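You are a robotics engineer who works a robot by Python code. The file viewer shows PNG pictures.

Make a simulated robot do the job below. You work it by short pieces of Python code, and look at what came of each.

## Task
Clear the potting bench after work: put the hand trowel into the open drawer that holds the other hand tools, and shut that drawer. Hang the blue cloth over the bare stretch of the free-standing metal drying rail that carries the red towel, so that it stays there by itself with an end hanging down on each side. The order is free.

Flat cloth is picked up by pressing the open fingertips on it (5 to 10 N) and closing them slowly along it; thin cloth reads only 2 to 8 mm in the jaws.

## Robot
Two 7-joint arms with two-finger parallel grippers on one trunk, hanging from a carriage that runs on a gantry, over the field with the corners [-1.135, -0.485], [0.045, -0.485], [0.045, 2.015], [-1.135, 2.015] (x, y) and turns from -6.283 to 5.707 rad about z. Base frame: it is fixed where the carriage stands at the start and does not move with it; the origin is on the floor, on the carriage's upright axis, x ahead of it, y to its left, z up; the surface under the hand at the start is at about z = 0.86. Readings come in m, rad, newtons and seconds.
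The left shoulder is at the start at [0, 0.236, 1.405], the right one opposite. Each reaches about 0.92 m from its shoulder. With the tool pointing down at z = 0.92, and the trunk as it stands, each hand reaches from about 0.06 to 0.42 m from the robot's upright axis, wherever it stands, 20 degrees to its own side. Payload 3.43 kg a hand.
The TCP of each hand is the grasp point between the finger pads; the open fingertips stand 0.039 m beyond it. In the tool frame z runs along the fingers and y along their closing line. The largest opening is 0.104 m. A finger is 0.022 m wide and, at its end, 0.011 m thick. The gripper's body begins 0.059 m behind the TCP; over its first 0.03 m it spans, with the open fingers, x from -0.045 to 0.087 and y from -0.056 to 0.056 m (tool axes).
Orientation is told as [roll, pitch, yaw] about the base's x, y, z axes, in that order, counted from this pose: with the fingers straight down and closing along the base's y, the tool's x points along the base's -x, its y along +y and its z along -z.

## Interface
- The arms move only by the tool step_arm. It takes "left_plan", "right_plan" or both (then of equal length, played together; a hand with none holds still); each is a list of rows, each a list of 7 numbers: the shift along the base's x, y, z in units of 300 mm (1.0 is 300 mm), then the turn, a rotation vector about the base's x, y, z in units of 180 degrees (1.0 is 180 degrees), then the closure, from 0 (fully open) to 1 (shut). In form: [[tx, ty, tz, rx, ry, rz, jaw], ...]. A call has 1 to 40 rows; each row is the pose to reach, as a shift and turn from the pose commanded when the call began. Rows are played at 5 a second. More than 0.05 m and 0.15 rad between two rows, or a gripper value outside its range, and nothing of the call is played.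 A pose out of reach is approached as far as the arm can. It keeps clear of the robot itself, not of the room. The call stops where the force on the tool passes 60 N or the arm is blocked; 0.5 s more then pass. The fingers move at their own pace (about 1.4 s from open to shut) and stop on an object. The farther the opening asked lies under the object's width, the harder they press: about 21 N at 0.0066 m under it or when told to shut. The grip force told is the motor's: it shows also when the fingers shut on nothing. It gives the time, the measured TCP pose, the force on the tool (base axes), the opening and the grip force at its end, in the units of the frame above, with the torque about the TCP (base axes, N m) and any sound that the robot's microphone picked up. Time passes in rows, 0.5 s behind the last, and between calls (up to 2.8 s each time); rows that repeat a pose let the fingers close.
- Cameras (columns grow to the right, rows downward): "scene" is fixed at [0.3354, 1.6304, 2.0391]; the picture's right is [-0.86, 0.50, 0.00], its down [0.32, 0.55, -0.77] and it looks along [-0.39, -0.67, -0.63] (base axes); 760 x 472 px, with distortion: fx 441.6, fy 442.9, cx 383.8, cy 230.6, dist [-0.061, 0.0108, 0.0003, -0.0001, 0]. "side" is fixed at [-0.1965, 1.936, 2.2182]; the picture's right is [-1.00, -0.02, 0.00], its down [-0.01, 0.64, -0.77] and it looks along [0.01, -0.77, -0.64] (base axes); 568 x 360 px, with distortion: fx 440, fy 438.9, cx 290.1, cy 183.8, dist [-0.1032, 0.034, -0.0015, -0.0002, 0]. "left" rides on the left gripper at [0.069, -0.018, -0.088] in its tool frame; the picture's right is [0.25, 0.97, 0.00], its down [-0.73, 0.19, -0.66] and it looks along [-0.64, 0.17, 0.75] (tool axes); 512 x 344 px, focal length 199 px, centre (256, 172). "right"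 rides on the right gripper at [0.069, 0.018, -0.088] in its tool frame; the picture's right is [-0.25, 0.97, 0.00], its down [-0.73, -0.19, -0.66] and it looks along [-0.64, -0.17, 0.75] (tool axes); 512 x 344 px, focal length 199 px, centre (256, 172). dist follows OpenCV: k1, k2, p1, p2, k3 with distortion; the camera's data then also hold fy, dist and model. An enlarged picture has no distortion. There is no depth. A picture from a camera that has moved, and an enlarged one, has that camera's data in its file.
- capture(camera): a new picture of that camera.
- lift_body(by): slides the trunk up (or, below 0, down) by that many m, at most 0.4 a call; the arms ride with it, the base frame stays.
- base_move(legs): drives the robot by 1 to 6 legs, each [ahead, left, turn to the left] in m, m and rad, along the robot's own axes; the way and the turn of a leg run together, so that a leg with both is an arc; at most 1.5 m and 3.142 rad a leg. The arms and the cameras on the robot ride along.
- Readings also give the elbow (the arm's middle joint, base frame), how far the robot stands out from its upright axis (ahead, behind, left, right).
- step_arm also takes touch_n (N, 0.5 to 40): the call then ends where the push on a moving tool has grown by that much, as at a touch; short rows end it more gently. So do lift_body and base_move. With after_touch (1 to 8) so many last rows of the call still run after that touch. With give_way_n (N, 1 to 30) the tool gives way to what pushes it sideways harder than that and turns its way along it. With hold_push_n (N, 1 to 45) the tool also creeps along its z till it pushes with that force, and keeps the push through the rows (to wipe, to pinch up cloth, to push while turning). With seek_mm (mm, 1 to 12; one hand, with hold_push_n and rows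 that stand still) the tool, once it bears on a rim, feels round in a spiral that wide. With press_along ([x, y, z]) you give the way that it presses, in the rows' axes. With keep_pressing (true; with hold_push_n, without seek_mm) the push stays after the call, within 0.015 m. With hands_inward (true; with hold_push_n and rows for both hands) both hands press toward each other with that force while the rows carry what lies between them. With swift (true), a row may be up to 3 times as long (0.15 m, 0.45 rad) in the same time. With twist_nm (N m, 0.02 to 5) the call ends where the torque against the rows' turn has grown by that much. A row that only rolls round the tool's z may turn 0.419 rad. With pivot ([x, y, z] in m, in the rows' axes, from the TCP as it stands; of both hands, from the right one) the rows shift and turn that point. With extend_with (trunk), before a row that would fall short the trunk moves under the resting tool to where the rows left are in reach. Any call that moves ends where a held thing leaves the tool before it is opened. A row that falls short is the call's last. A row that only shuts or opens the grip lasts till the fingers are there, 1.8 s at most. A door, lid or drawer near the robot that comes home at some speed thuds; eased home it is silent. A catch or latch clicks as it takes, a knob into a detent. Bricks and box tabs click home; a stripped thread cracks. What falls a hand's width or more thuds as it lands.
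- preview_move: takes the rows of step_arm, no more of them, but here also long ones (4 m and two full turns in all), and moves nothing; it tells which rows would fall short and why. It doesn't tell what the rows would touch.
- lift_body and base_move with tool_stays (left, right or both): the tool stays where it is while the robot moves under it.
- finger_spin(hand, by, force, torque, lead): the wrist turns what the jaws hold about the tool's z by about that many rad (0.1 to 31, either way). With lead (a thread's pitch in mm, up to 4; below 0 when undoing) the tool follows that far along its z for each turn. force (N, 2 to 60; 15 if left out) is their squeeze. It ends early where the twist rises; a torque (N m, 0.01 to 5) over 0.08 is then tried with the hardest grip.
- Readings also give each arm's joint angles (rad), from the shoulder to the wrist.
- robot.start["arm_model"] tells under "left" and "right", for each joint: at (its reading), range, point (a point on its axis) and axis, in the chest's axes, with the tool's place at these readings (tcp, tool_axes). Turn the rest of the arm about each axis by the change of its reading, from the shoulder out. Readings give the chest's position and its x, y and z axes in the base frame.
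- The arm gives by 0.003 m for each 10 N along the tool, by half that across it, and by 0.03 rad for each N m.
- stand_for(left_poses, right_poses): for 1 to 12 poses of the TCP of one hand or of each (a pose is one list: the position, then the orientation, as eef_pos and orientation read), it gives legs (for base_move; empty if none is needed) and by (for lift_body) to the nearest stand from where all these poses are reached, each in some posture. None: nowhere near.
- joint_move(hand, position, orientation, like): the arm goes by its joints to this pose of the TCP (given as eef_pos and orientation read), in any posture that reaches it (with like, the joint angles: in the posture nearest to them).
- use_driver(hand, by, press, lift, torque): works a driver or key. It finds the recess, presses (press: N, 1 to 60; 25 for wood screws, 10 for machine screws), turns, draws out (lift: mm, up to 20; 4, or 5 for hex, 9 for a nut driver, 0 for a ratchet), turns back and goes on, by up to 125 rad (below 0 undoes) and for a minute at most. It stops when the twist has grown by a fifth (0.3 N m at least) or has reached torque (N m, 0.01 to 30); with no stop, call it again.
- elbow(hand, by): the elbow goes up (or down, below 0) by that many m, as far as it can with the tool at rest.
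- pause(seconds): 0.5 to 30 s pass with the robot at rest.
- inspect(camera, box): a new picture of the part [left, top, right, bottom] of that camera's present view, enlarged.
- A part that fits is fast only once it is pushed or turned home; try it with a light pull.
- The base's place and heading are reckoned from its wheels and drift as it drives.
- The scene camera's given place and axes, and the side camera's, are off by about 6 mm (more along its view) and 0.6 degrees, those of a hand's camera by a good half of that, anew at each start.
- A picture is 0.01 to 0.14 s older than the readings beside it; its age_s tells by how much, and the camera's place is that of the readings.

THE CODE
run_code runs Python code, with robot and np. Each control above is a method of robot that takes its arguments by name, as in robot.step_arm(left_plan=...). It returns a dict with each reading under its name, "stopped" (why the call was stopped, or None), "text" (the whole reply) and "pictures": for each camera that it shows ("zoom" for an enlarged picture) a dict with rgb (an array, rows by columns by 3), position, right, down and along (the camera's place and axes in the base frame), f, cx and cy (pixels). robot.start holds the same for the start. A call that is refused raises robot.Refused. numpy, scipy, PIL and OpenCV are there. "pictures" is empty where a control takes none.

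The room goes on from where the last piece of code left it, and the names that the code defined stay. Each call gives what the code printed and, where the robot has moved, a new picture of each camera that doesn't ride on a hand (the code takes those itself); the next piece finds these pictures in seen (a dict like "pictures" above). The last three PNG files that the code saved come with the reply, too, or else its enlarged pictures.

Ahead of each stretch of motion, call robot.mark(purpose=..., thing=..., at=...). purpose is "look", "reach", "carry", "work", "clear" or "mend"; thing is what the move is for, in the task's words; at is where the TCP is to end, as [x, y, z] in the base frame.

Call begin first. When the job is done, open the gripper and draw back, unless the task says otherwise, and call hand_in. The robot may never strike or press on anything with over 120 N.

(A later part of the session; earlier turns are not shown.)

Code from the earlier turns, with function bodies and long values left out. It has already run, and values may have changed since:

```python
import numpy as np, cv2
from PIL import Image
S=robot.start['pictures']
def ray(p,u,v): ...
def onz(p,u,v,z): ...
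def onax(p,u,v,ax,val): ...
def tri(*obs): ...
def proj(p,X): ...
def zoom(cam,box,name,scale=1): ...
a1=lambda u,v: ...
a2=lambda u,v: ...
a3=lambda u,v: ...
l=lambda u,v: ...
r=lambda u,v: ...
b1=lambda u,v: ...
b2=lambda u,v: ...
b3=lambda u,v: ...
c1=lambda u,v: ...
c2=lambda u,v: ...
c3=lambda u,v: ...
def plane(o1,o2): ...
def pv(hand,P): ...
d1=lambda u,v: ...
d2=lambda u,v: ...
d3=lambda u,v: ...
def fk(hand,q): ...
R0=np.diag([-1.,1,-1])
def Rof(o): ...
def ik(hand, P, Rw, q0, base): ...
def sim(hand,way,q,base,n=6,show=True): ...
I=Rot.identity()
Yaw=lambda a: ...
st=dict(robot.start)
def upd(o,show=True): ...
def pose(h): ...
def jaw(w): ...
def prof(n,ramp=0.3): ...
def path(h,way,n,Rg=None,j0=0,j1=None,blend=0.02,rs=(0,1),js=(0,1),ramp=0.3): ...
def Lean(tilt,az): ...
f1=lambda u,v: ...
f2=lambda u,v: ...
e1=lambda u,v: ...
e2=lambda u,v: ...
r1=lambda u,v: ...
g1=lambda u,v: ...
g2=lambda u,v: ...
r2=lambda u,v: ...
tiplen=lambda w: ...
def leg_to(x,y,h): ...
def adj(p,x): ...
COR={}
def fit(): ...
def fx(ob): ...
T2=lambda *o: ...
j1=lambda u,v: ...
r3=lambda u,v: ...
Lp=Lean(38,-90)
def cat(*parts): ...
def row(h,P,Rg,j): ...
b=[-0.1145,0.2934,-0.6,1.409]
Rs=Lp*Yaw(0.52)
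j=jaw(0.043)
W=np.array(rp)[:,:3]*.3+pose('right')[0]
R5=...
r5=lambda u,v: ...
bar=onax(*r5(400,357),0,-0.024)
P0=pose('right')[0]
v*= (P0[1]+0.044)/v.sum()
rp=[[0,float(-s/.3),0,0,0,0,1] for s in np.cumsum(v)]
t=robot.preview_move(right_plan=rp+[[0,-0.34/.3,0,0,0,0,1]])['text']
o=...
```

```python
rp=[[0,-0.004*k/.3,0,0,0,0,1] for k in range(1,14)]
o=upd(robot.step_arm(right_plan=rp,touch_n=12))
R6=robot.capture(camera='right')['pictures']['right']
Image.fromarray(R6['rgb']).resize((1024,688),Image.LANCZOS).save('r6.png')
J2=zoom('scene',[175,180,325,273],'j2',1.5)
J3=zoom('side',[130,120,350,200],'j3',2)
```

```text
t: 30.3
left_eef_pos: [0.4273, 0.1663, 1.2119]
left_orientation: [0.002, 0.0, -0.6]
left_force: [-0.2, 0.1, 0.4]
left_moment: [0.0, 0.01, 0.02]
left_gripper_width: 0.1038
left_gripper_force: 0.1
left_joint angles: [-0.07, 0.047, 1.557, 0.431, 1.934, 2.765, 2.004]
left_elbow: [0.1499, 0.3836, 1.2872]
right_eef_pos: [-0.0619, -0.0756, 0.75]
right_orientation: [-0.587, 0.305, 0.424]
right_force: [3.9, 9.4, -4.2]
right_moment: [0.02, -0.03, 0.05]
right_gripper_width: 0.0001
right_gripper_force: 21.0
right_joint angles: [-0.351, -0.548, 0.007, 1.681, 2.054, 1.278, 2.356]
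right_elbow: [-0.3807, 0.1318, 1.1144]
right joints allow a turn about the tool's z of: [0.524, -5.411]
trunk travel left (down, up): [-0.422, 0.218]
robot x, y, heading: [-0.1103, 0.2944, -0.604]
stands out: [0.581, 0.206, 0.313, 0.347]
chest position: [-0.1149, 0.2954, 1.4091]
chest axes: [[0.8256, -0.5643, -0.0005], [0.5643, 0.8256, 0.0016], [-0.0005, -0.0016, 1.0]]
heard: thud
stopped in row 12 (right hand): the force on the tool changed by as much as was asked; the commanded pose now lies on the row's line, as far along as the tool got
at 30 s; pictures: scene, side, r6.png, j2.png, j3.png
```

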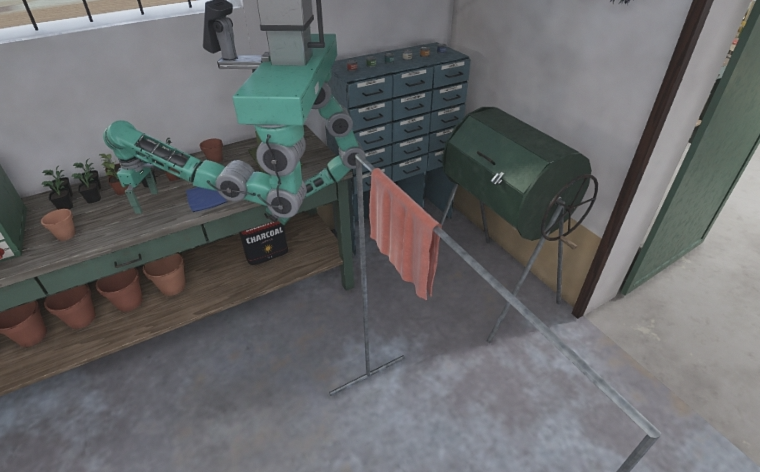

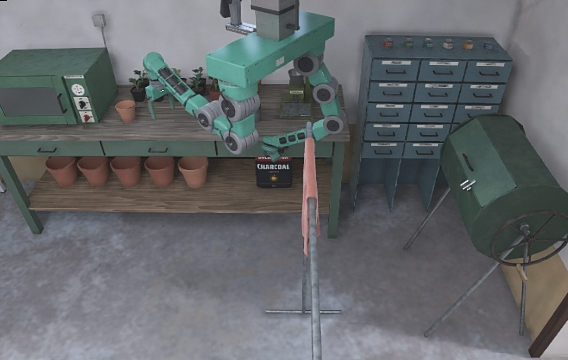

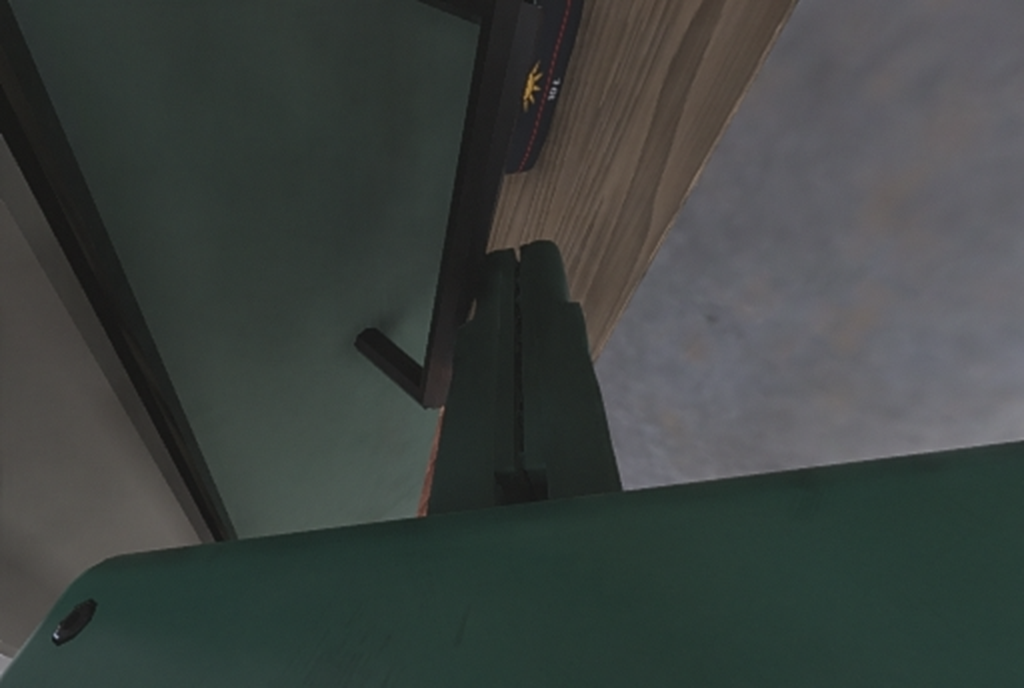

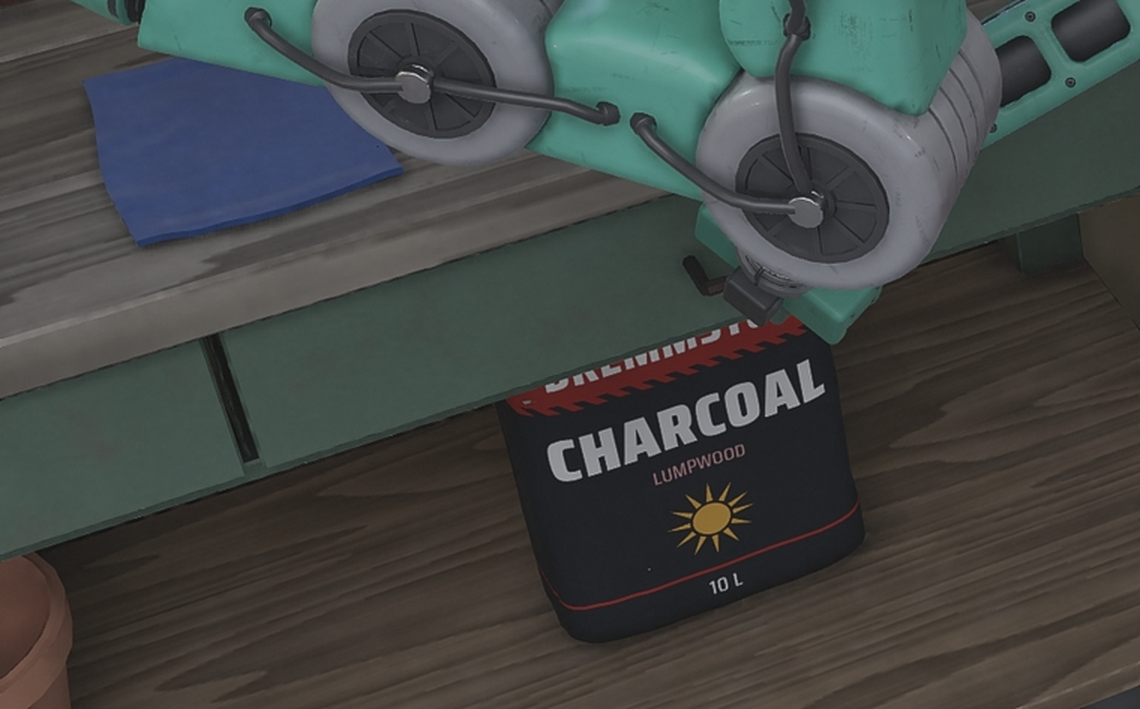

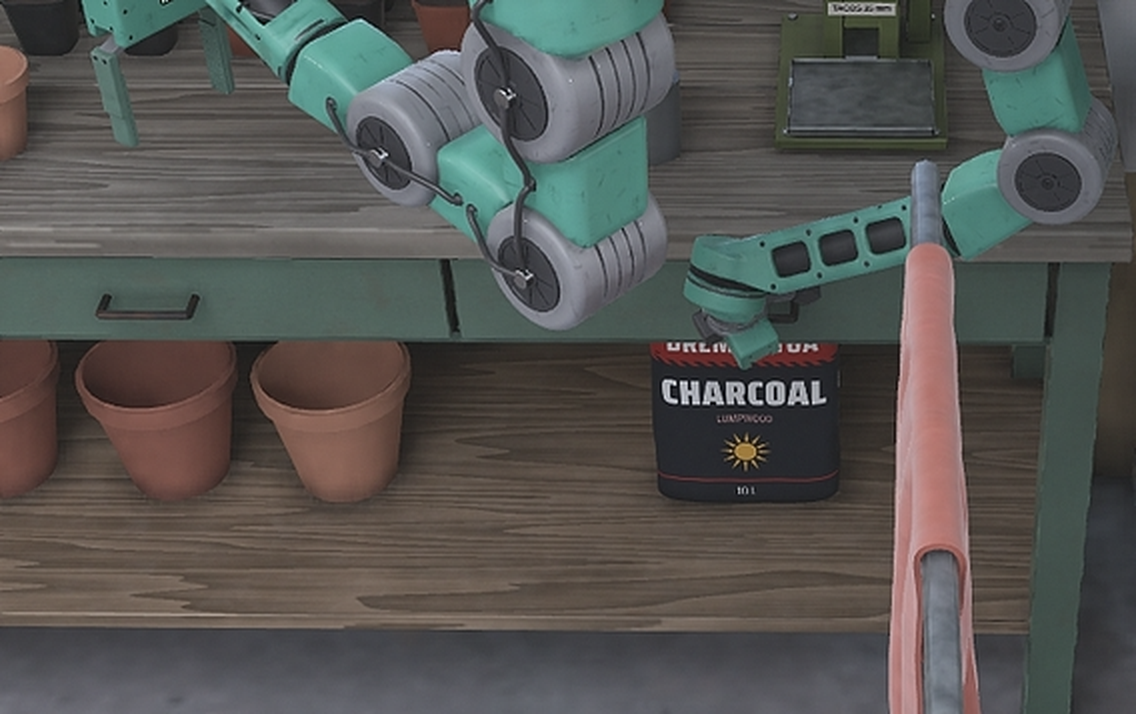

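```python
jc=jaw(0.058)
rp=path('right',[[-0.05,-0.025,0.80],[0.04,-0.03,0.93],[0.19,-0.16,0.95],[0.203,-0.206,0.918]],17,I,1,jc,rs=(0.12,0.8),js=(0.2,0.8),blend=0.025,ramp=0.28)
print((np.array(rp)[:,:3]*.3+pose('right')[0]).round(3))
t=robot.preview_move(right_plan=rp)['text'];print(t)
if t.startswith('every'):
    robot.mark(purpose='reach',thing='blue cloth',at=[0.203,-0.206,0.897])
    o=upd(robot.step_arm(right_plan=rp))
    R7=robot.capture(camera='right')['pictures']['right']
    Image.fromarray(R7['rgb']).resize((1024,688),Image.LANCZOS).save('r7.png')
    K1=zoom('scene',[170,170,250,220],'k1',1.5)
    K2=zoom('side',[130,120,350,200],'k2',2)
```

```text
right max step 0.036 m 0.090 rad
[[-0.061 -0.071  0.754]
 [-0.058 -0.06   0.766]
 [-0.053 -0.043  0.784]
 [-0.042 -0.03   0.809]
 [-0.024 -0.027  0.837]
 [-0.004 -0.028  0.867]
 [ 0.017 -0.029  0.896]
 [ 0.039 -0.035  0.921]
 [ 0.064 -0.051  0.932]
 [ 0.091 -0.074  0.937]
 [ 0.118 -0.097  0.94 ]
 [ 0.145 -0.121  0.944]
 [ 0.17  -0.144  0.946]
 [ 0.189 -0.168  0.941]
 [ 0.197 -0.188  0.93 ]
 [ 0.202 -0.201  0.921]
 [ 0.203 -0.206  0.918]]
every row is in reach
t: 34.0
left_eef_pos: [0.4275, 0.1652, 1.209]
left_orientation: [0.0, 0.0, -0.6]
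left_force: [-0.3, 0.4, 0.5]
left_moment: [-0.02, 0.0, 0.01]
left_gripper_width: 0.1038
left_gripper_force: 0.1
left_joint angles: [-0.07, 0.045, 1.557, 0.433, 1.936, 2.765, 2.005]
left_elbow: [0.1499, 0.3836, 1.2872]
right_eef_pos: [0.2014, -0.2127, 0.9218]
right_orientation: [-0.005, 0.007, 0.002]
right_force: [-1.0, -1.0, 0.4]
right_moment: [0.01, 0.01, 0.01]
right_gripper_width: 0.0573
right_gripper_force: 0.1
right_joint angles: [0.003, 0.346, 0.192, 1.131, 2.442, 2.056, 1.845]
right_elbow: [-0.1054, 0.0028, 1.14]
right joints allow a turn about the tool's z of: [1.047, -4.887]
trunk travel left (down, up): [-0.422, 0.218]
robot x, y, heading: [-0.1103, 0.2945, -0.604]
stands out: [0.611, 0.094, 0.312, 0.307]
chest position: [-0.1157, 0.2948, 1.4082]
chest axes: [[0.8256, -0.5643, 0.0], [0.5643, 0.8256, 0.0], [0.0, 0.0, 1.0]]
at 34 s; pictures: scene, side, r7.png, k1.png, k2.png
```

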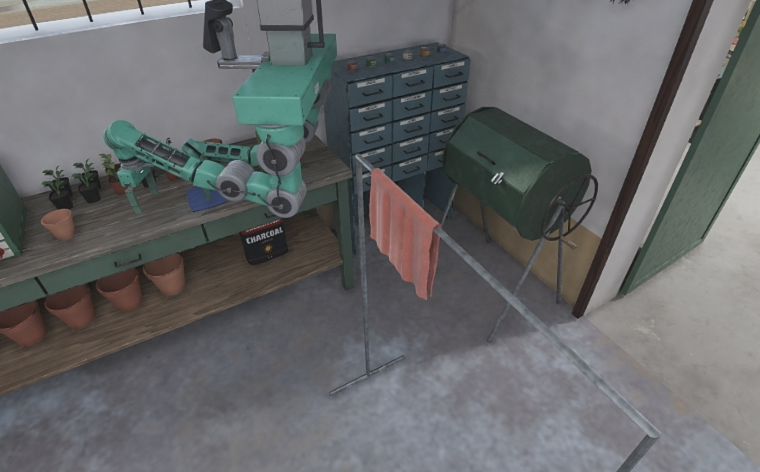

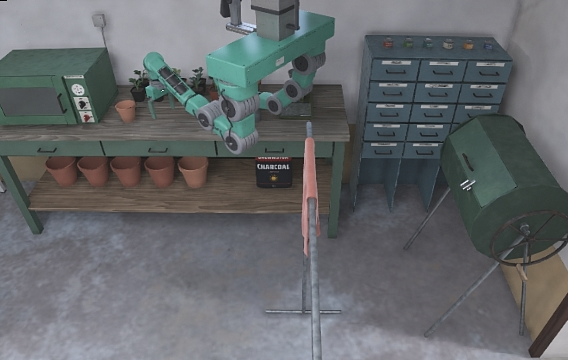

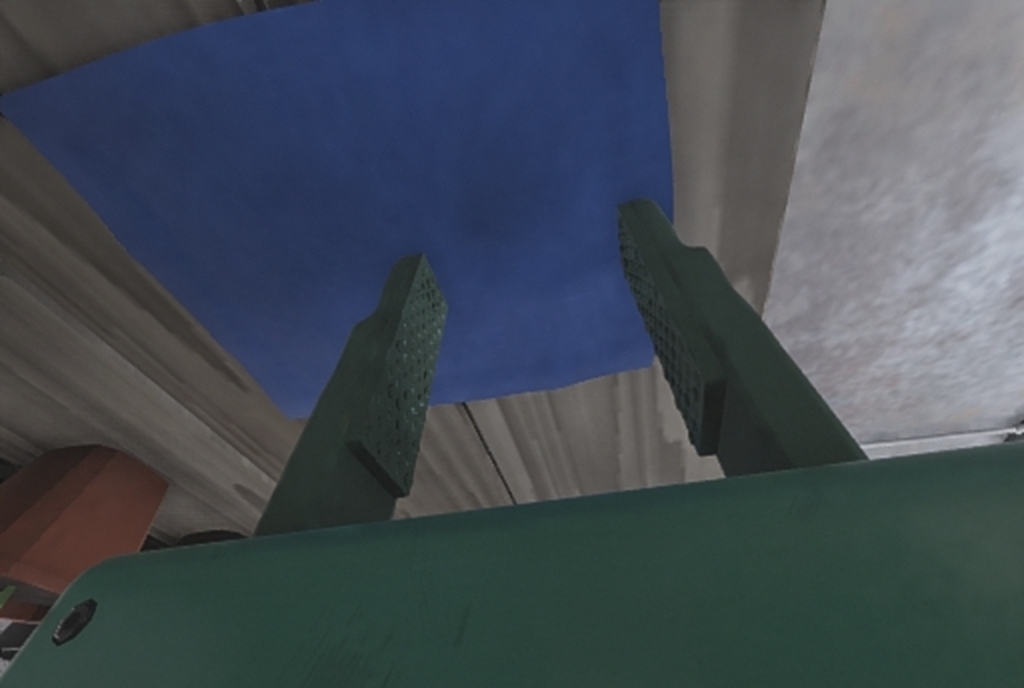

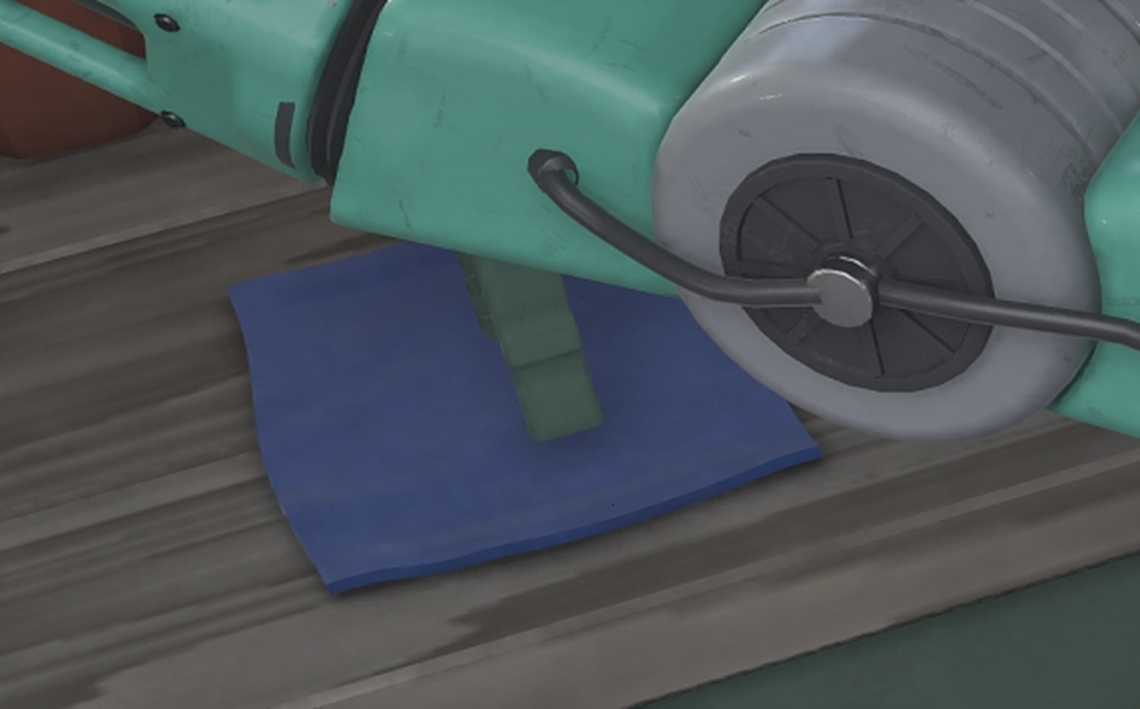

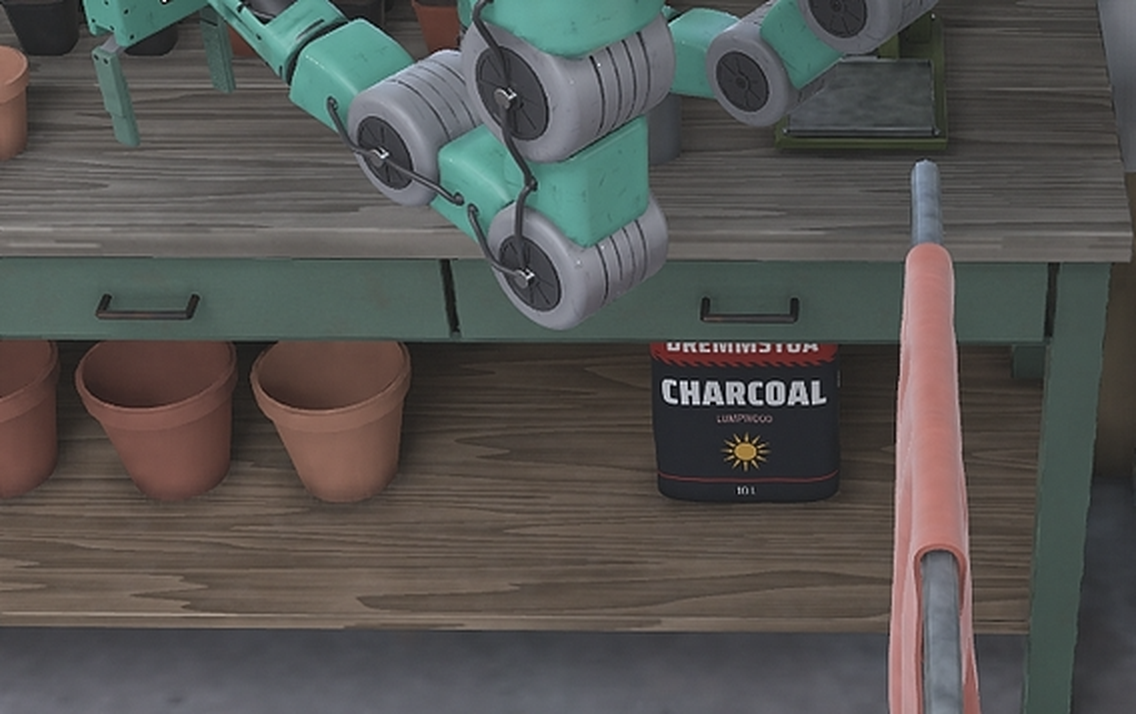

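```python
r7=lambda u,v:(R7,u/2,v/2); k1=lambda u,v:(K1,u/1.5,v/1.5)
print('corner tri',tri(r7(292,419),r3(296,429)))
for q in [(659,2),(668,110),(673,200),(651,367),(292,419),(5,95)]: print(q,onz(*r7(*q),0.869))
P,Rr=pose('right');T=Rr.as_matrix()@R0
print('tip in scene',proj(adj(K1,COR['scene']),P+T@[0,0.0287+0.011,tiplen(0.0573)])*1.5)
W_=[0.1039,0.0629,0.0573,0.0268,0.0232,0.0001]
pp=[(803,207),(716,243),(706,248),(638,277),(629,281),(580,303)]
pm=[(288,322),(347,325),(357,324),(408,327),(414,327),(457,329)]
Ps=np.array(robot.start['right_eef_pos'])
for w,a,b_ in zip(W_,pp,pm):
    out=[]
    for q in(a,b_):
        o_,d_=ray(*r(*q));o_=R0.T@(o_-Ps);d_=R0.T@d_
        out.append(o_+d_*(0.012-o_[0])/d_[0])
    print(w,out[0],out[1],'sep-w %.4f'%(out[0][1]-out[1][1]-w),'z %.4f'%((out[0][2]+out[1][2])/2))
```

```text
corner tri (array([ 0.2816, -0.368 ,  0.8628]), [0.0003, 0.0003])
(659, 2) [ 0.1436 -0.1573  0.869 ]
(668, 110) [ 0.1705 -0.1551  0.869 ]
(673, 200) [ 0.2    -0.1534  0.869 ]
(651, 367) [ 0.283  -0.1635  0.869 ]
(292, 419) [ 0.2757 -0.3611  0.869 ]
(5, 95) [ 0.1156 -0.3523  0.869 ]
tip in scene [571.8586 437.5036]
0.1039 [0.012  0.0794 0.0115] [ 0.012  -0.0704  0.0129] sep-w 0.0459 z 0.0122
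0.0629 [0.012  0.0556 0.0038] [ 0.012  -0.0463  0.0036] sep-w 0.0390 z 0.0037
0.0573 [0.012  0.0528 0.0026] [ 0.012  -0.0429  0.003 ] sep-w 0.0384 z 0.0028
0.0268 [ 0.012   0.0349 -0.0036] [ 0.012  -0.0256 -0.0039] sep-w 0.0336 z -0.0037
0.0232 [ 0.012   0.0325 -0.0044] [ 0.012  -0.0237 -0.0045] sep-w 0.0330 z -0.0045
0.0001 [ 0.012   0.02   -0.0091] [ 0.012  -0.0111 -0.0093] sep-w 0.0310 z -0.0092
at 34 s; pictures: none, as the robot has not moved
```

```python
rp=path('right',[[0.203,-0.2095,0.906],[0.203,-0.2095,0.899]],5,I,jc,blend=0.004)
rp+=[rp[-1][:2]+[rp[-1][2]-0.002*k/.3]+rp[-1][3:] for k in range(1,8)]
o=upd(robot.step_arm(right_plan=rp,touch_n=7))
R8=robot.capture(camera='right')['pictures']['right']
Image.fromarray(R8['rgb']).resize((1024,688),Image.LANCZOS).save('r8.png')
K1=zoom('scene',[170,170,250,220],'k1',1.5)
```

```text
right max step 0.006 m 0.002 rad
t: 36.7
left_eef_pos: [0.4277, 0.165, 1.2091]
left_orientation: [0.0, 0.0, -0.6]
left_force: [0.8, 0.2, 0.1]
left_moment: [-0.01, -0.02, 0.03]
left_gripper_width: 0.1038
left_gripper_force: 0.0
left_joint angles: [-0.07, 0.045, 1.557, 0.431, 1.934, 2.765, 2.004]
left_elbow: [0.1499, 0.3836, 1.2872]
right_eef_pos: [0.2071, -0.2089, 0.8958]
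right_orientation: [-0.003, 0.0, 0.001]
right_force: [-0.1, -0.5, 1.7]
right_moment: [0.0, -0.05, -0.04]
right_gripper_width: 0.0569
right_gripper_force: 0.0
right_joint angles: [-0.003, 0.368, 0.148, 1.086, 2.505, 1.953, 1.908]
right_elbow: [-0.1061, 0.0035, 1.1341]
right joints allow a turn about the tool's z of: [1.047, -4.887]
trunk travel left (down, up): [-0.422, 0.218]
robot x, y, heading: [-0.1103, 0.2945, -0.603]
stands out: [0.61, 0.094, 0.311, 0.307]
chest position: [-0.1156, 0.2946, 1.4081]
chest axes: [[0.8256, -0.5642, 0.0002], [0.5642, 0.8256, -0.0001], [-0.0001, 0.0002, 1.0]]
stopped in row 11 (right hand): the force on the tool changed by as much as was asked; the commanded pose now lies on the row's line, as far along as the tool got
at 37 s; pictures: scene, side, r8.png, k1.png
```

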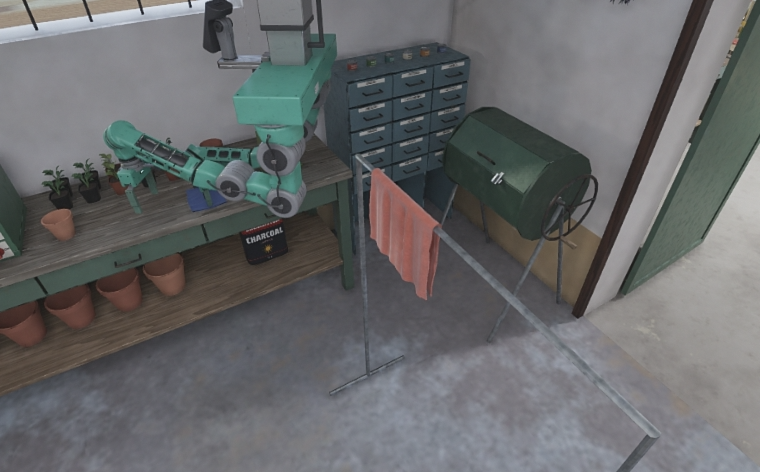

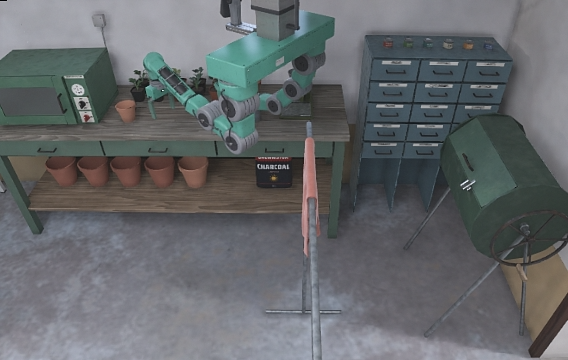

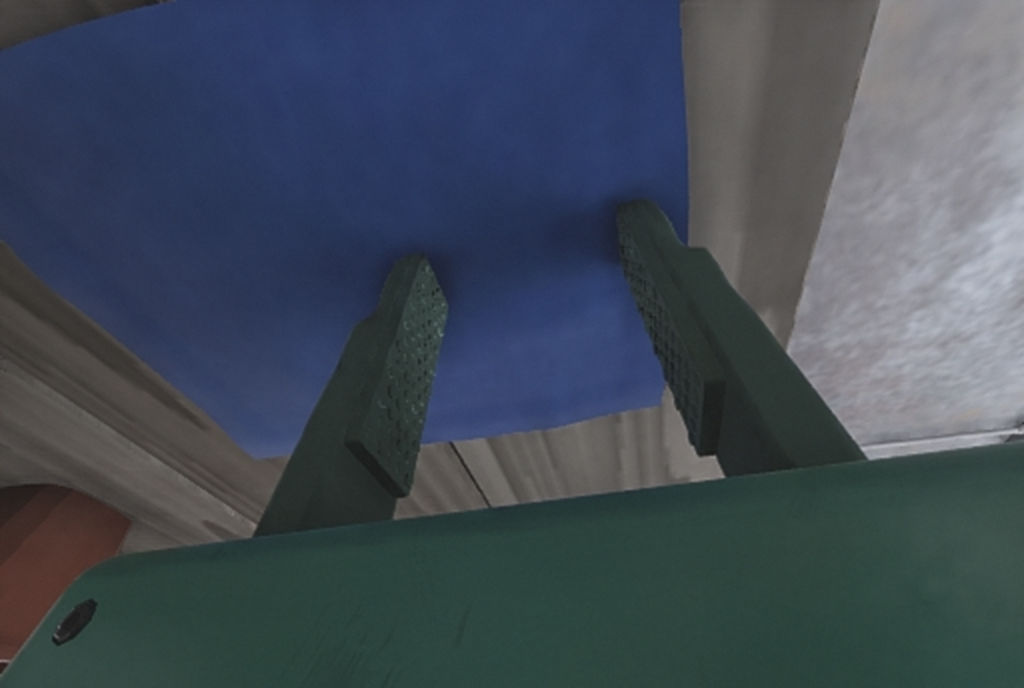

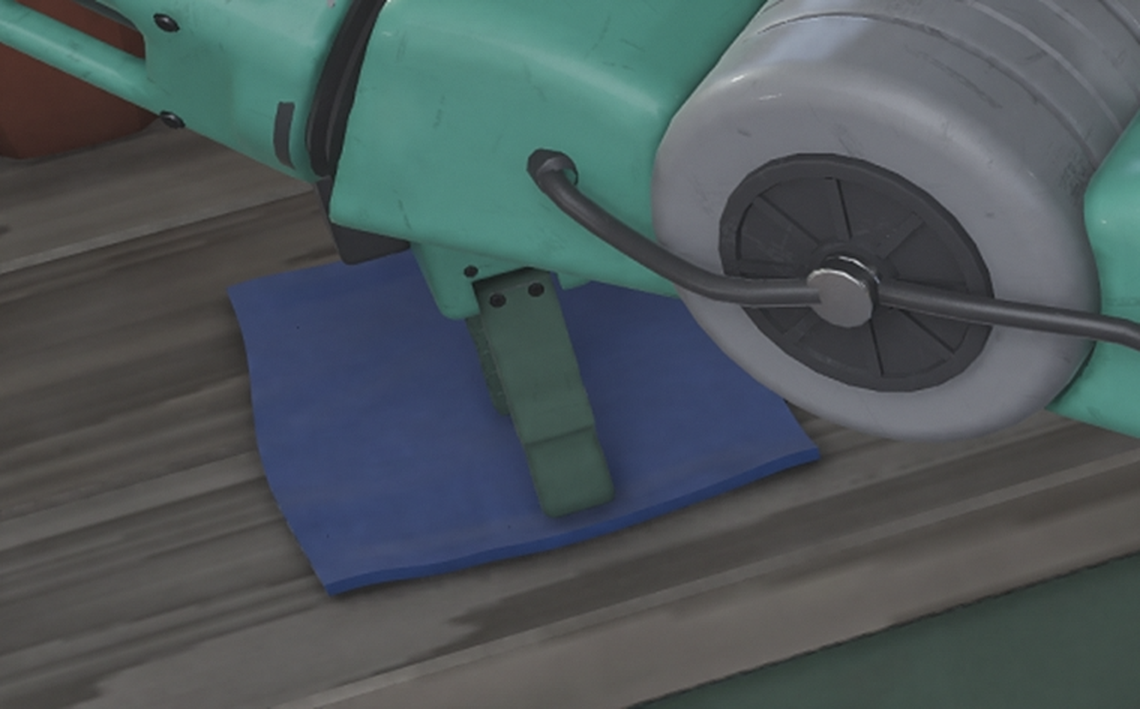

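```python
robot.mark(purpose='work',thing='blue cloth',at=[0.207,-0.209,0.885])
rp=[[0,0,-0.001/.3,0,0,0,jc],[0,0,-0.002/.3,0,0,0,jc]]
for k in range(1,9):
    rp.append([0,0,-(0.002+0.2*0.0033*(k-0.9))/.3,0,0,0,jaw(0.058-0.0033*k)])
rp.append([0,0,-(0.002+0.2*0.0033*8)/.3,0,0,0,rp[-1][6]])
o=upd(robot.step_arm(right_plan=rp))
R8=robot.capture(camera='right')['pictures']['right']
Image.fromarray(R8['rgb']).resize((1024,688),Image.LANCZOS).save('r8.png')
K1=zoom('scene',[170,170,250,220],'k1',1.5)
```

```text
t: 77.6
left_eef_pos: [0.4278, 0.1651, 1.2093]
left_orientation: [0.0, 0.0, -0.6]
left_force: [0.3, -0.4, 0.2]
left_moment: [0.01, 0.0, -0.01]
left_gripper_width: 0.1038
left_gripper_force: 0.0
left_joint angles: [-0.07, 0.045, 1.557, 0.431, 1.936, 2.765, 2.004]
left_elbow: [0.1499, 0.3836, 1.2872]
right_eef_pos: [0.2043, -0.2099, 0.8894]
right_orientation: [0.001, -0.001, -0.003]
right_force: [-0.2, 0.1, 3.6]
right_moment: [0.01, -0.03, 0.0]
right_gripper_width: 0.0301
right_gripper_force: 0.1
right_joint angles: [-0.002, 0.37, 0.14, 1.079, 2.515, 1.932, 1.918]
right_elbow: [-0.1059, 0.0062, 1.1337]
right joints allow a turn about the tool's z of: [1.047, -4.887]
trunk travel left (down, up): [-0.422, 0.218]
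robot x, y, heading: [-0.1103, 0.2945, -0.604]
stands out: [0.609, 0.094, 0.312, 0.307]
chest position: [-0.1155, 0.2947, 1.4082]
chest axes: [[0.8256, -0.5642, 0.0003], [0.5642, 0.8256, 0.0], [-0.0002, 0.0002, 1.0]]
at 78 s; pictures: scene, side, r8.png, k1.png
```

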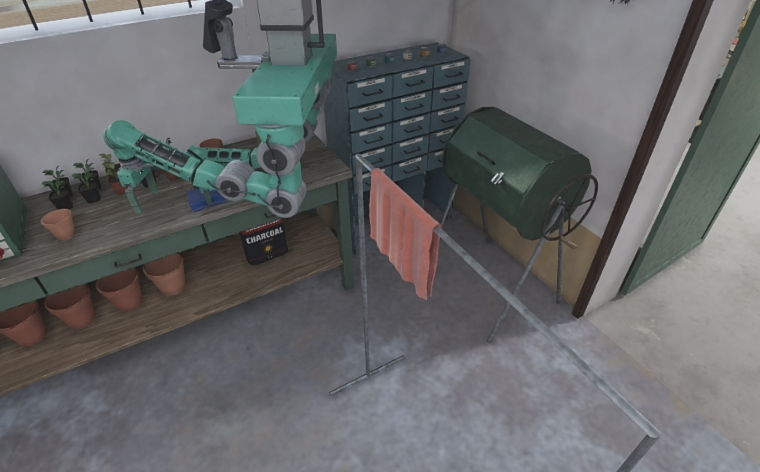

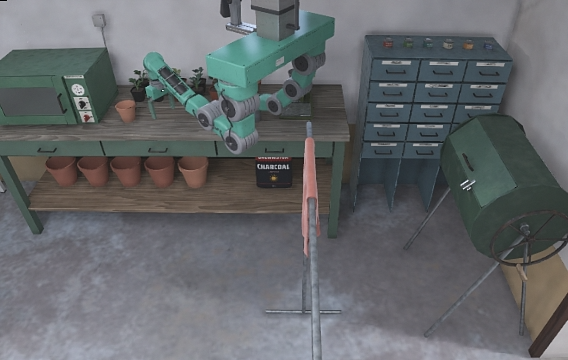

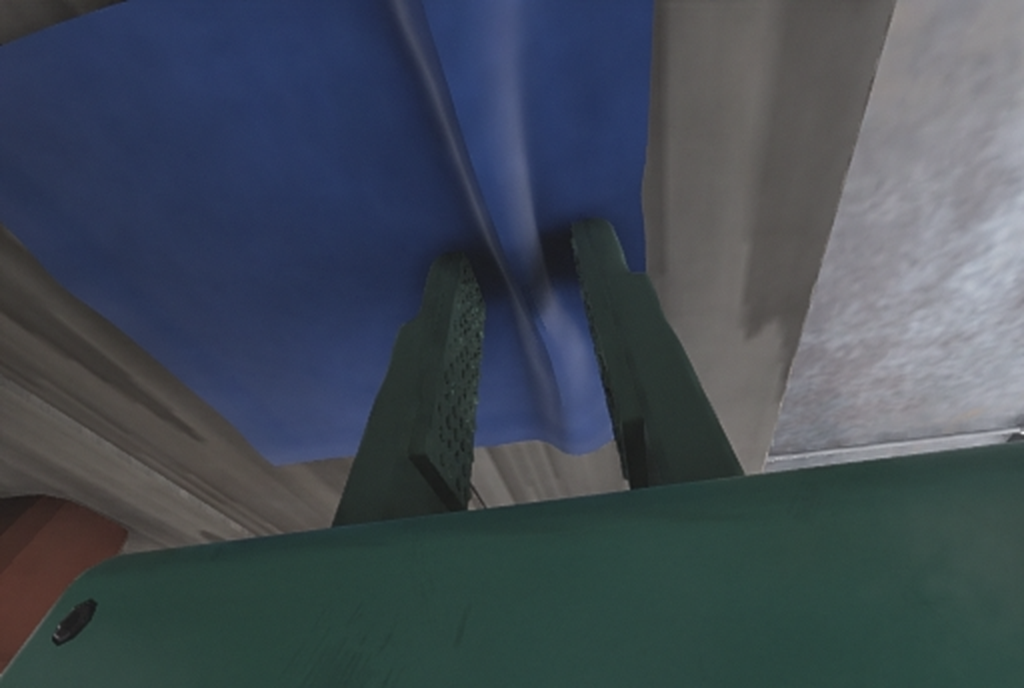

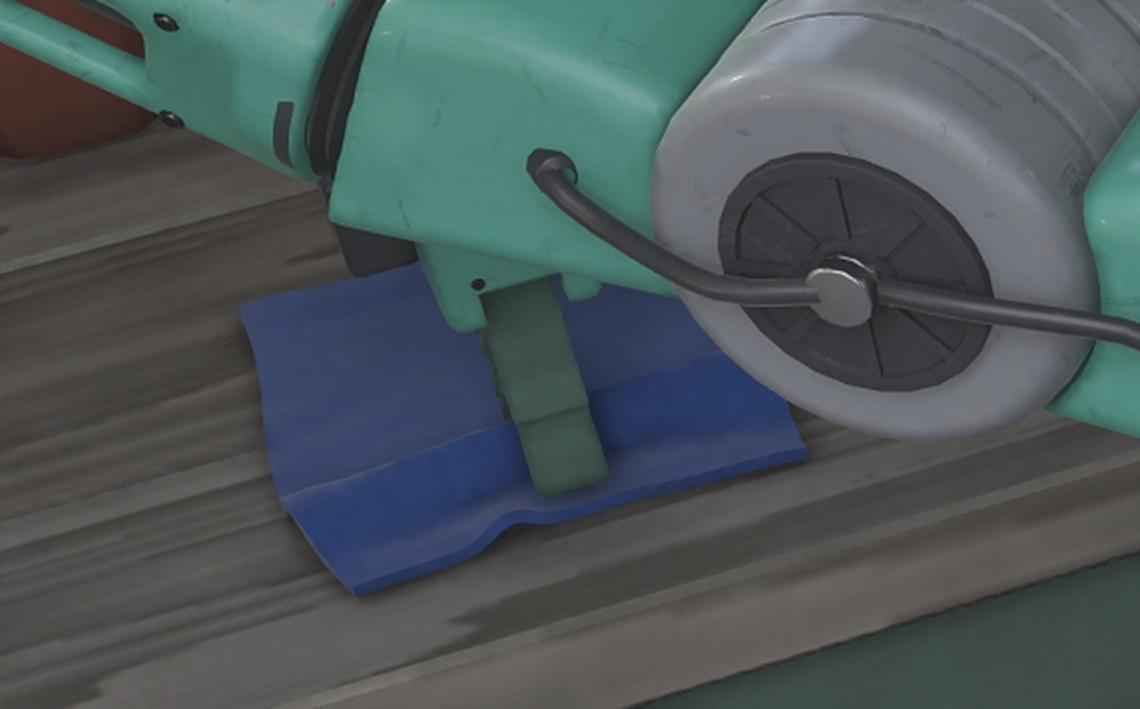

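```python
w0=0.058-0.0033*8
rp=[[0,0,-0.001/.3,0,0,0,jaw(w0)]]
for k in range(1,7):
    rp.append([0,0,-(0.001+0.21*0.0033*(k-0.7))/.3,0,0,0,jaw(w0-0.0032*k)])
rp.append([0,0,-0.0056/.3,0,0,0,jaw(0.006)])
rp.append([0,0,-0.0063/.3,0,0,0,1.0])
rp.append([0,0,-0.0063/.3,0,0,0,1.0])
o=upd(robot.step_arm(right_plan=rp),False);print(o['stopped'],o['t'],o['right_eef_pos'],o['right_force'],o['right_gripper_width'],o['right_gripper_force'])
R8=robot.capture(camera='right')['pictures']['right']
Image.fromarray(R8['rgb']).resize((1024,688),Image.LANCZOS).save('r8.png')
if o['stopped'] is None and 0.001<o['right_gripper_width']<0.012:
    rp=path('right',[[0.205,-0.225,0.97],[0.217,-0.211,1.2]],15,Yaw(0.77),1,rs=(0.35,1),blend=0.03,ramp=0.4)
    t=robot.preview_move(right_plan=rp)['text'];print(t)
    if t.startswith('every'):
        robot.mark(purpose='carry',thing='blue cloth',at=[-0.29,1.17,1.315])
        o=upd(robot.step_arm(right_plan=rp))
        R9=robot.capture(camera='right')['pictures']['right']
        Image.fromarray(R9['rgb']).resize((1024,688),Image.LANCZOS).save('r9.png')
        K1=zoom('scene',[130,110,270,220],'k1',1.5)
```

```text
None 104.8 [0.2066, -0.2087, 0.886] [-1.0, 1.2, 8.6] 0.0069 9.8
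right max step 0.030 m 0.111 rad
every row is in reach
t: 108.2
left_eef_pos: [0.4276, 0.1652, 1.2092]
left_orientation: [0.0, 0.0, -0.6]
left_force: [0.6, -0.1, -0.4]
left_moment: [-0.01, -0.02, -0.06]
left_gripper_width: 0.1038
left_gripper_force: 0.2
left_joint angles: [-0.07, 0.045, 1.557, 0.431, 1.934, 2.765, 2.004]
left_elbow: [0.1499, 0.3836, 1.2872]
right_eef_pos: [0.215, -0.2097, 1.1942]
right_orientation: [0.003, 0.001, 0.767]
right_force: [-0.4, -0.6, -0.2]
right_moment: [-0.01, -0.04, -0.06]
right_gripper_width: 0.005
right_gripper_force: 20.3
right_joint angles: [-0.01, 0.265, 1.147, 0.649, 1.827, 2.882, 0.471]
right_elbow: [-0.0747, -0.0152, 1.2654]
right joints allow a turn about the tool's z of: [2.443, -3.84]
trunk travel left (down, up): [-0.422, 0.218]
robot x, y, heading: [-0.1103, 0.2945, -0.604]
stands out: [0.617, 0.094, 0.312, 0.321]
chest position: [-0.1157, 0.2948, 1.4081]
chest axes: [[0.8256, -0.5643, 0.0], [0.5643, 0.8256, 0.0], [0.0, 0.0, 1.0]]
at 110 s; pictures: scene, side, r8.png, r9.png, k1.png
```

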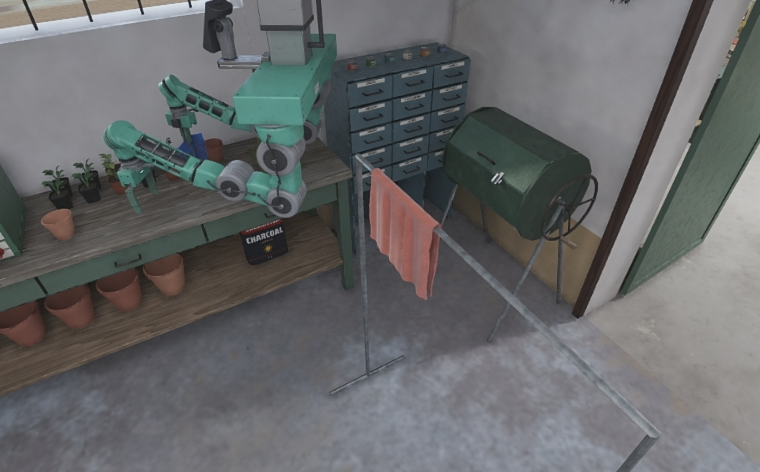

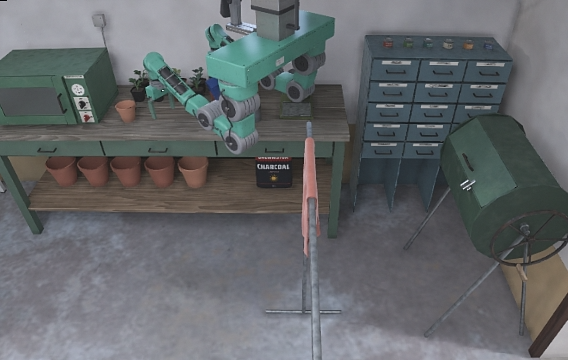

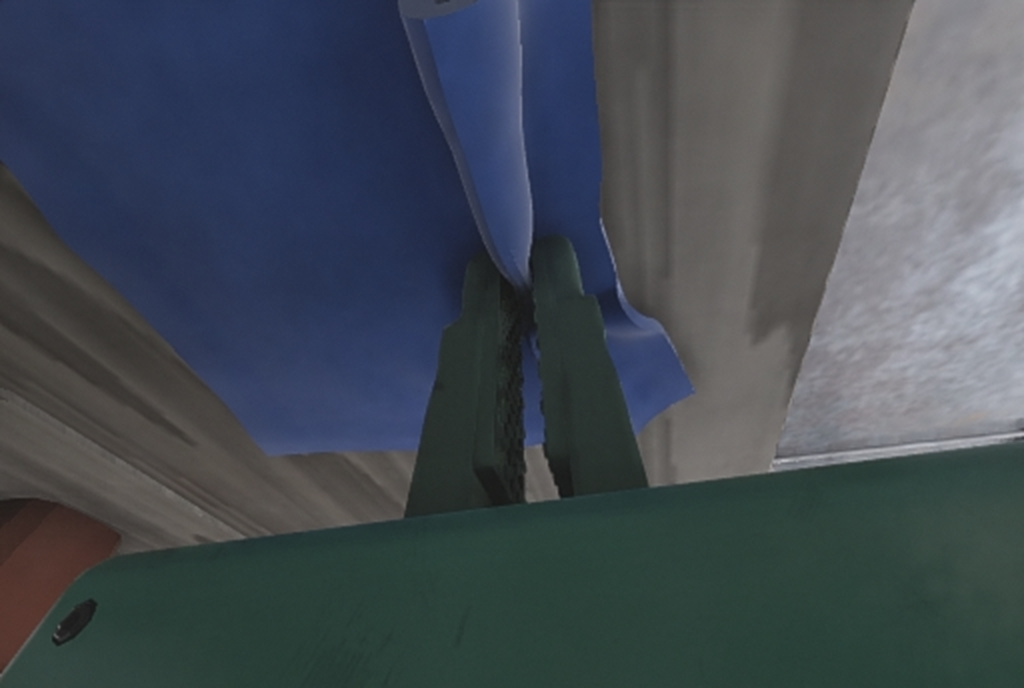

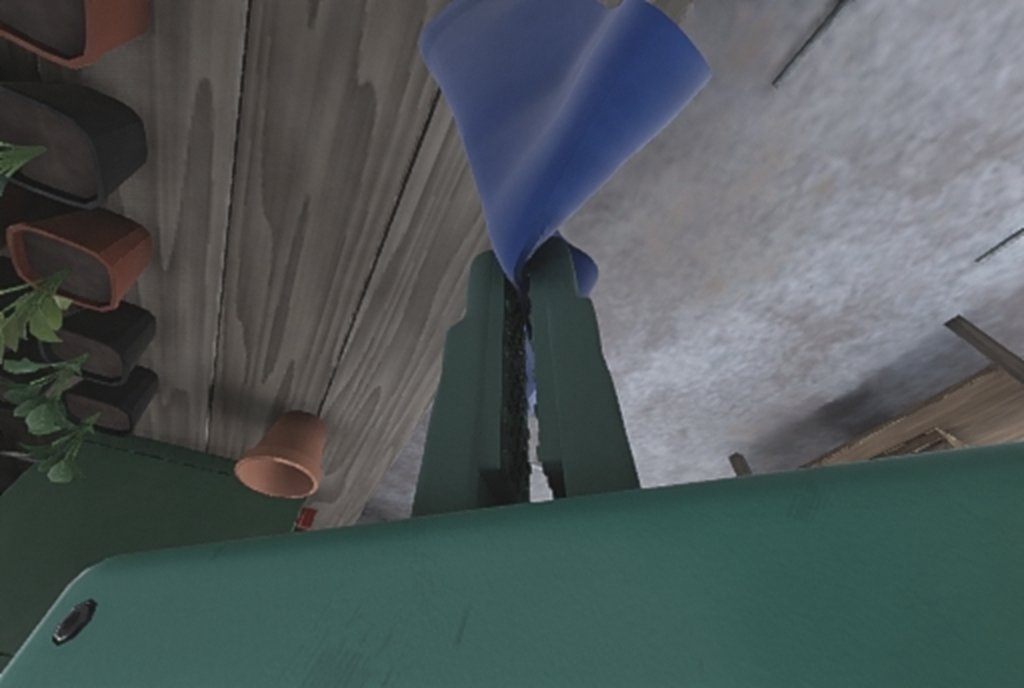

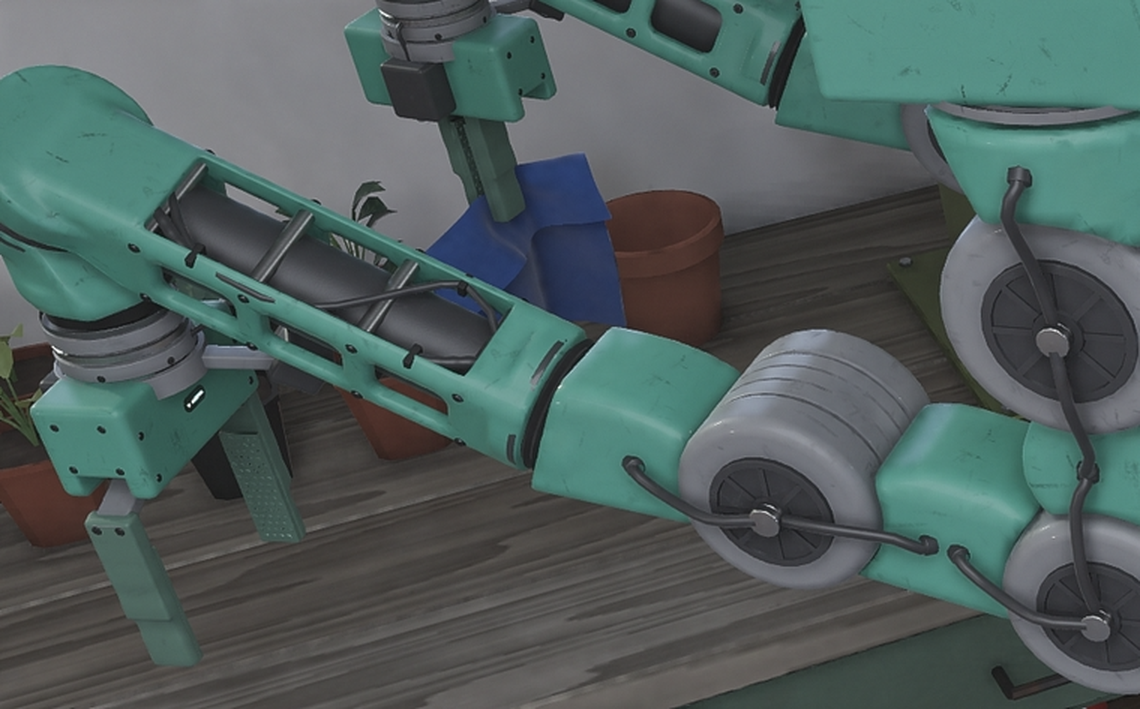

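```python
sc=lambda u,v:(S['scene'],u/2,v/2)
print('tumbler lid corner',T2(c1(1071,222),b3(1016,291)),T2(sc(1106,320),b3(1118,237)),'latch',T2(c1(957,158),b3(978,230)))
print('tumbler top',T2(sc(985,213),(S['side'],500,114)))
lg=leg_to(-0.755,1.28,0.2);print(lg)
x0,y0,h0=st['robot x, y, heading']
def rel(p): return Yaw(-h0).apply(np.array(p)-[x0,y0,0])
pts={'R':rel(st['right_eef_pos']),'L':rel(st['left_eef_pos']),'shL':np.array([0,.236,0]),'shR':np.array([0,-.236,0])}
for s in np.linspace(0.1,1,10):
    th=lg[2]*s;V=np.array([[np.sin(th),-(1-np.cos(th))],[1-np.cos(th),np.sin(th)]])/th
    c=np.array([x0,y0,0])+Yaw(h0).apply(np.r_[V@(np.array(lg[:2])*s),0])
    print('%.1f'%s,c[:2].round(2),{k:tuple((c+Yaw(h0+th).apply(p))[:2].round(2)) for k,p in pts.items()})
for h in('left','right'): print(h,fk(h,st[h+'_joint angles'])[2][:,2]+1.626)
```

```text
tumbler lid corner (array([-0.9874,  0.5708,  0.9642]), [0.0028, 0.0028]) (array([-1.089 ,  0.5974,  1.1072]), [0.0031, 0.0031]) latch (array([-0.9783,  0.409 ,  0.9557]), [0.0016, 0.0016])
tumbler top (array([-1.1887,  0.0924,  1.1406]), [0.0049, 0.0049])
[-0.8520765410940058, 0.8590684519264735, 0.804]
0.1 [-0.14  0.41] {'R': (np.float64(0.23), np.float64(-0.06)), 'L': (np.float64(0.41), np.float64(0.33)), 'shL': (np.float64(-0.02), np.float64(0.62)), 'shR': (np.float64(-0.25), np.float64(0.21))}
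0.2 [-0.17  0.53] {'R': (np.float64(0.23), np.float64(0.08)), 'L': (np.float64(0.38), np.float64(0.49)), 'shL': (np.float64(-0.07), np.float64(0.74)), 'shR': (np.float64(-0.27), np.float64(0.32))}
0.3 [-0.22  0.64] {'R': (np.float64(0.22), np.float64(0.23)), 'L': (np.float64(0.34), np.float64(0.64)), 'shL': (np.float64(-0.13), np.float64(0.86)), 'shR': (np.float64(-0.3), np.float64(0.42))}
0.4 [-0.27  0.75] {'R': (np.float64(0.2), np.float64(0.37)), 'L': (np.float64(0.28), np.float64(0.8)), 'shL': (np.float64(-0.2), np.float64(0.98)), 'shR': (np.float64(-0.34), np.float64(0.52))}
0.5 [-0.33  0.85] {'R': (np.float64(0.16), np.float64(0.52)), 'L': (np.float64(0.21), np.float64(0.94)), 'shL': (np.float64(-0.28), np.float64(1.08)), 'shR': (np.float64(-0.38), np.float64(0.62))}
0.6 [-0.4   0.95] {'R': (np.float64(0.12), np.float64(0.66)), 'L': (np.float64(0.13), np.float64(1.09)), 'shL': (np.float64(-0.37), np.float64(1.19)), 'shR': (np.float64(-0.43), np.float64(0.72))}
0.7 [-0.48  1.04] {'R': (np.float64(0.06), np.float64(0.79)), 'L': (np.float64(0.04), np.float64(1.22)), 'shL': (np.float64(-0.47), np.float64(1.28)), 'shR': (np.float64(-0.49), np.float64(0.81))}
0.8 [-0.57  1.13] {'R': (np.float64(-0.0), np.float64(0.92)), 'L': (np.float64(-0.06), np.float64(1.35)), 'shL': (np.float64(-0.57), np.float64(1.37)), 'shR': (np.float64(-0.56), np.float64(0.89))}
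0.9 [-0.66  1.21] {'R': (np.float64(-0.08), np.float64(1.05)), 'L': (np.float64(-0.17), np.float64(1.47)), 'shL': (np.float64(-0.69), np.float64(1.44)), 'shR': (np.float64(-0.63), np.float64(0.97))}
1.0 [-0.76  1.28] {'R': (np.float64(-0.17), np.float64(1.16)), 'L': (np.float64(-0.29), np.float64(1.58)), 'shL': (np.float64(-0.8), np.float64(1.51)), 'shR': (np.float64(-0.71), np.float64(1.05))}
left [1.7288 1.626  1.4645 1.507  1.5271 1.6414 1.5713]
right [1.7288 1.626  1.47   1.4815 1.5051 1.6256 1.5556]
at 110 s; pictures: none, as the robot has not moved
```

```python
o=upd(robot.lift_body(by=0.215),False);print(o['stopped'],o['chest position'],o['right_eef_pos'],o['left_eef_pos'],o['right_gripper_width'])
if o['stopped'] is None and o['chest position'][2]>1.61 and o['right_gripper_width']>0.002:
    o=upd(robot.base_move(legs=[leg_to(-0.755,1.29,0.2)]))
    def look(tag=''):
        global RH,M1,M2
        RH=robot.capture(camera='right')['pictures']['right']
        Image.fromarray(RH['rgb']).resize((1024,688),Image.LANCZOS).save('rh.png')
        M1=zoom('scene',[410,220,590,350],'m1',1.5)
        M2=zoom('side',[235,200,385,320],'m2',2)
    look()
```

```text
None [-0.1148, 0.2942, 1.6204] [0.2161, -0.2102, 1.4086] [0.4275, 0.166, 1.4252] 0.005
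t: 119.4
left_eef_pos: [-0.2752, 1.5936, 1.426]
left_orientation: [0.001, 0.0, 0.18]
left_force: [-0.3, 0.1, -0.8]
left_moment: [-0.01, 0.03, 0.02]
left_gripper_width: 0.1038
left_gripper_force: 0.0
left_joint angles: [-0.07, 0.052, 1.581, 0.396, 1.944, 2.756, 2.012]
left_elbow: [-0.6251, 1.5524, 1.5058]
right_eef_pos: [-0.1599, 1.177, 1.4093]
right_orientation: [0.003, -0.001, 1.544]
right_force: [-0.4, -0.5, -0.7]
right_moment: [-0.02, 0.01, -0.08]
right_gripper_width: 0.0045
right_gripper_force: 20.8
right_joint angles: [-0.01, 0.267, 1.18, 0.611, 1.847, 2.861, 0.494]
right_elbow: [-0.5063, 1.1121, 1.4817]
trunk travel left (down, up): [-0.633, 0.007]
robot x, y, heading: [-0.7516, 1.3029, 0.179]
stands out: [0.618, 0.094, 0.312, 0.321]
chest position: [-0.7495, 1.3022, 1.6209]
chest axes: [[0.9838, 0.1791, 0.0001], [-0.1791, 0.9838, 0.0], [-0.0001, 0.0, 1.0]]
cut short: leg 1
at 121 s; pictures: scene, side, rh.png, m1.png, m2.png
```

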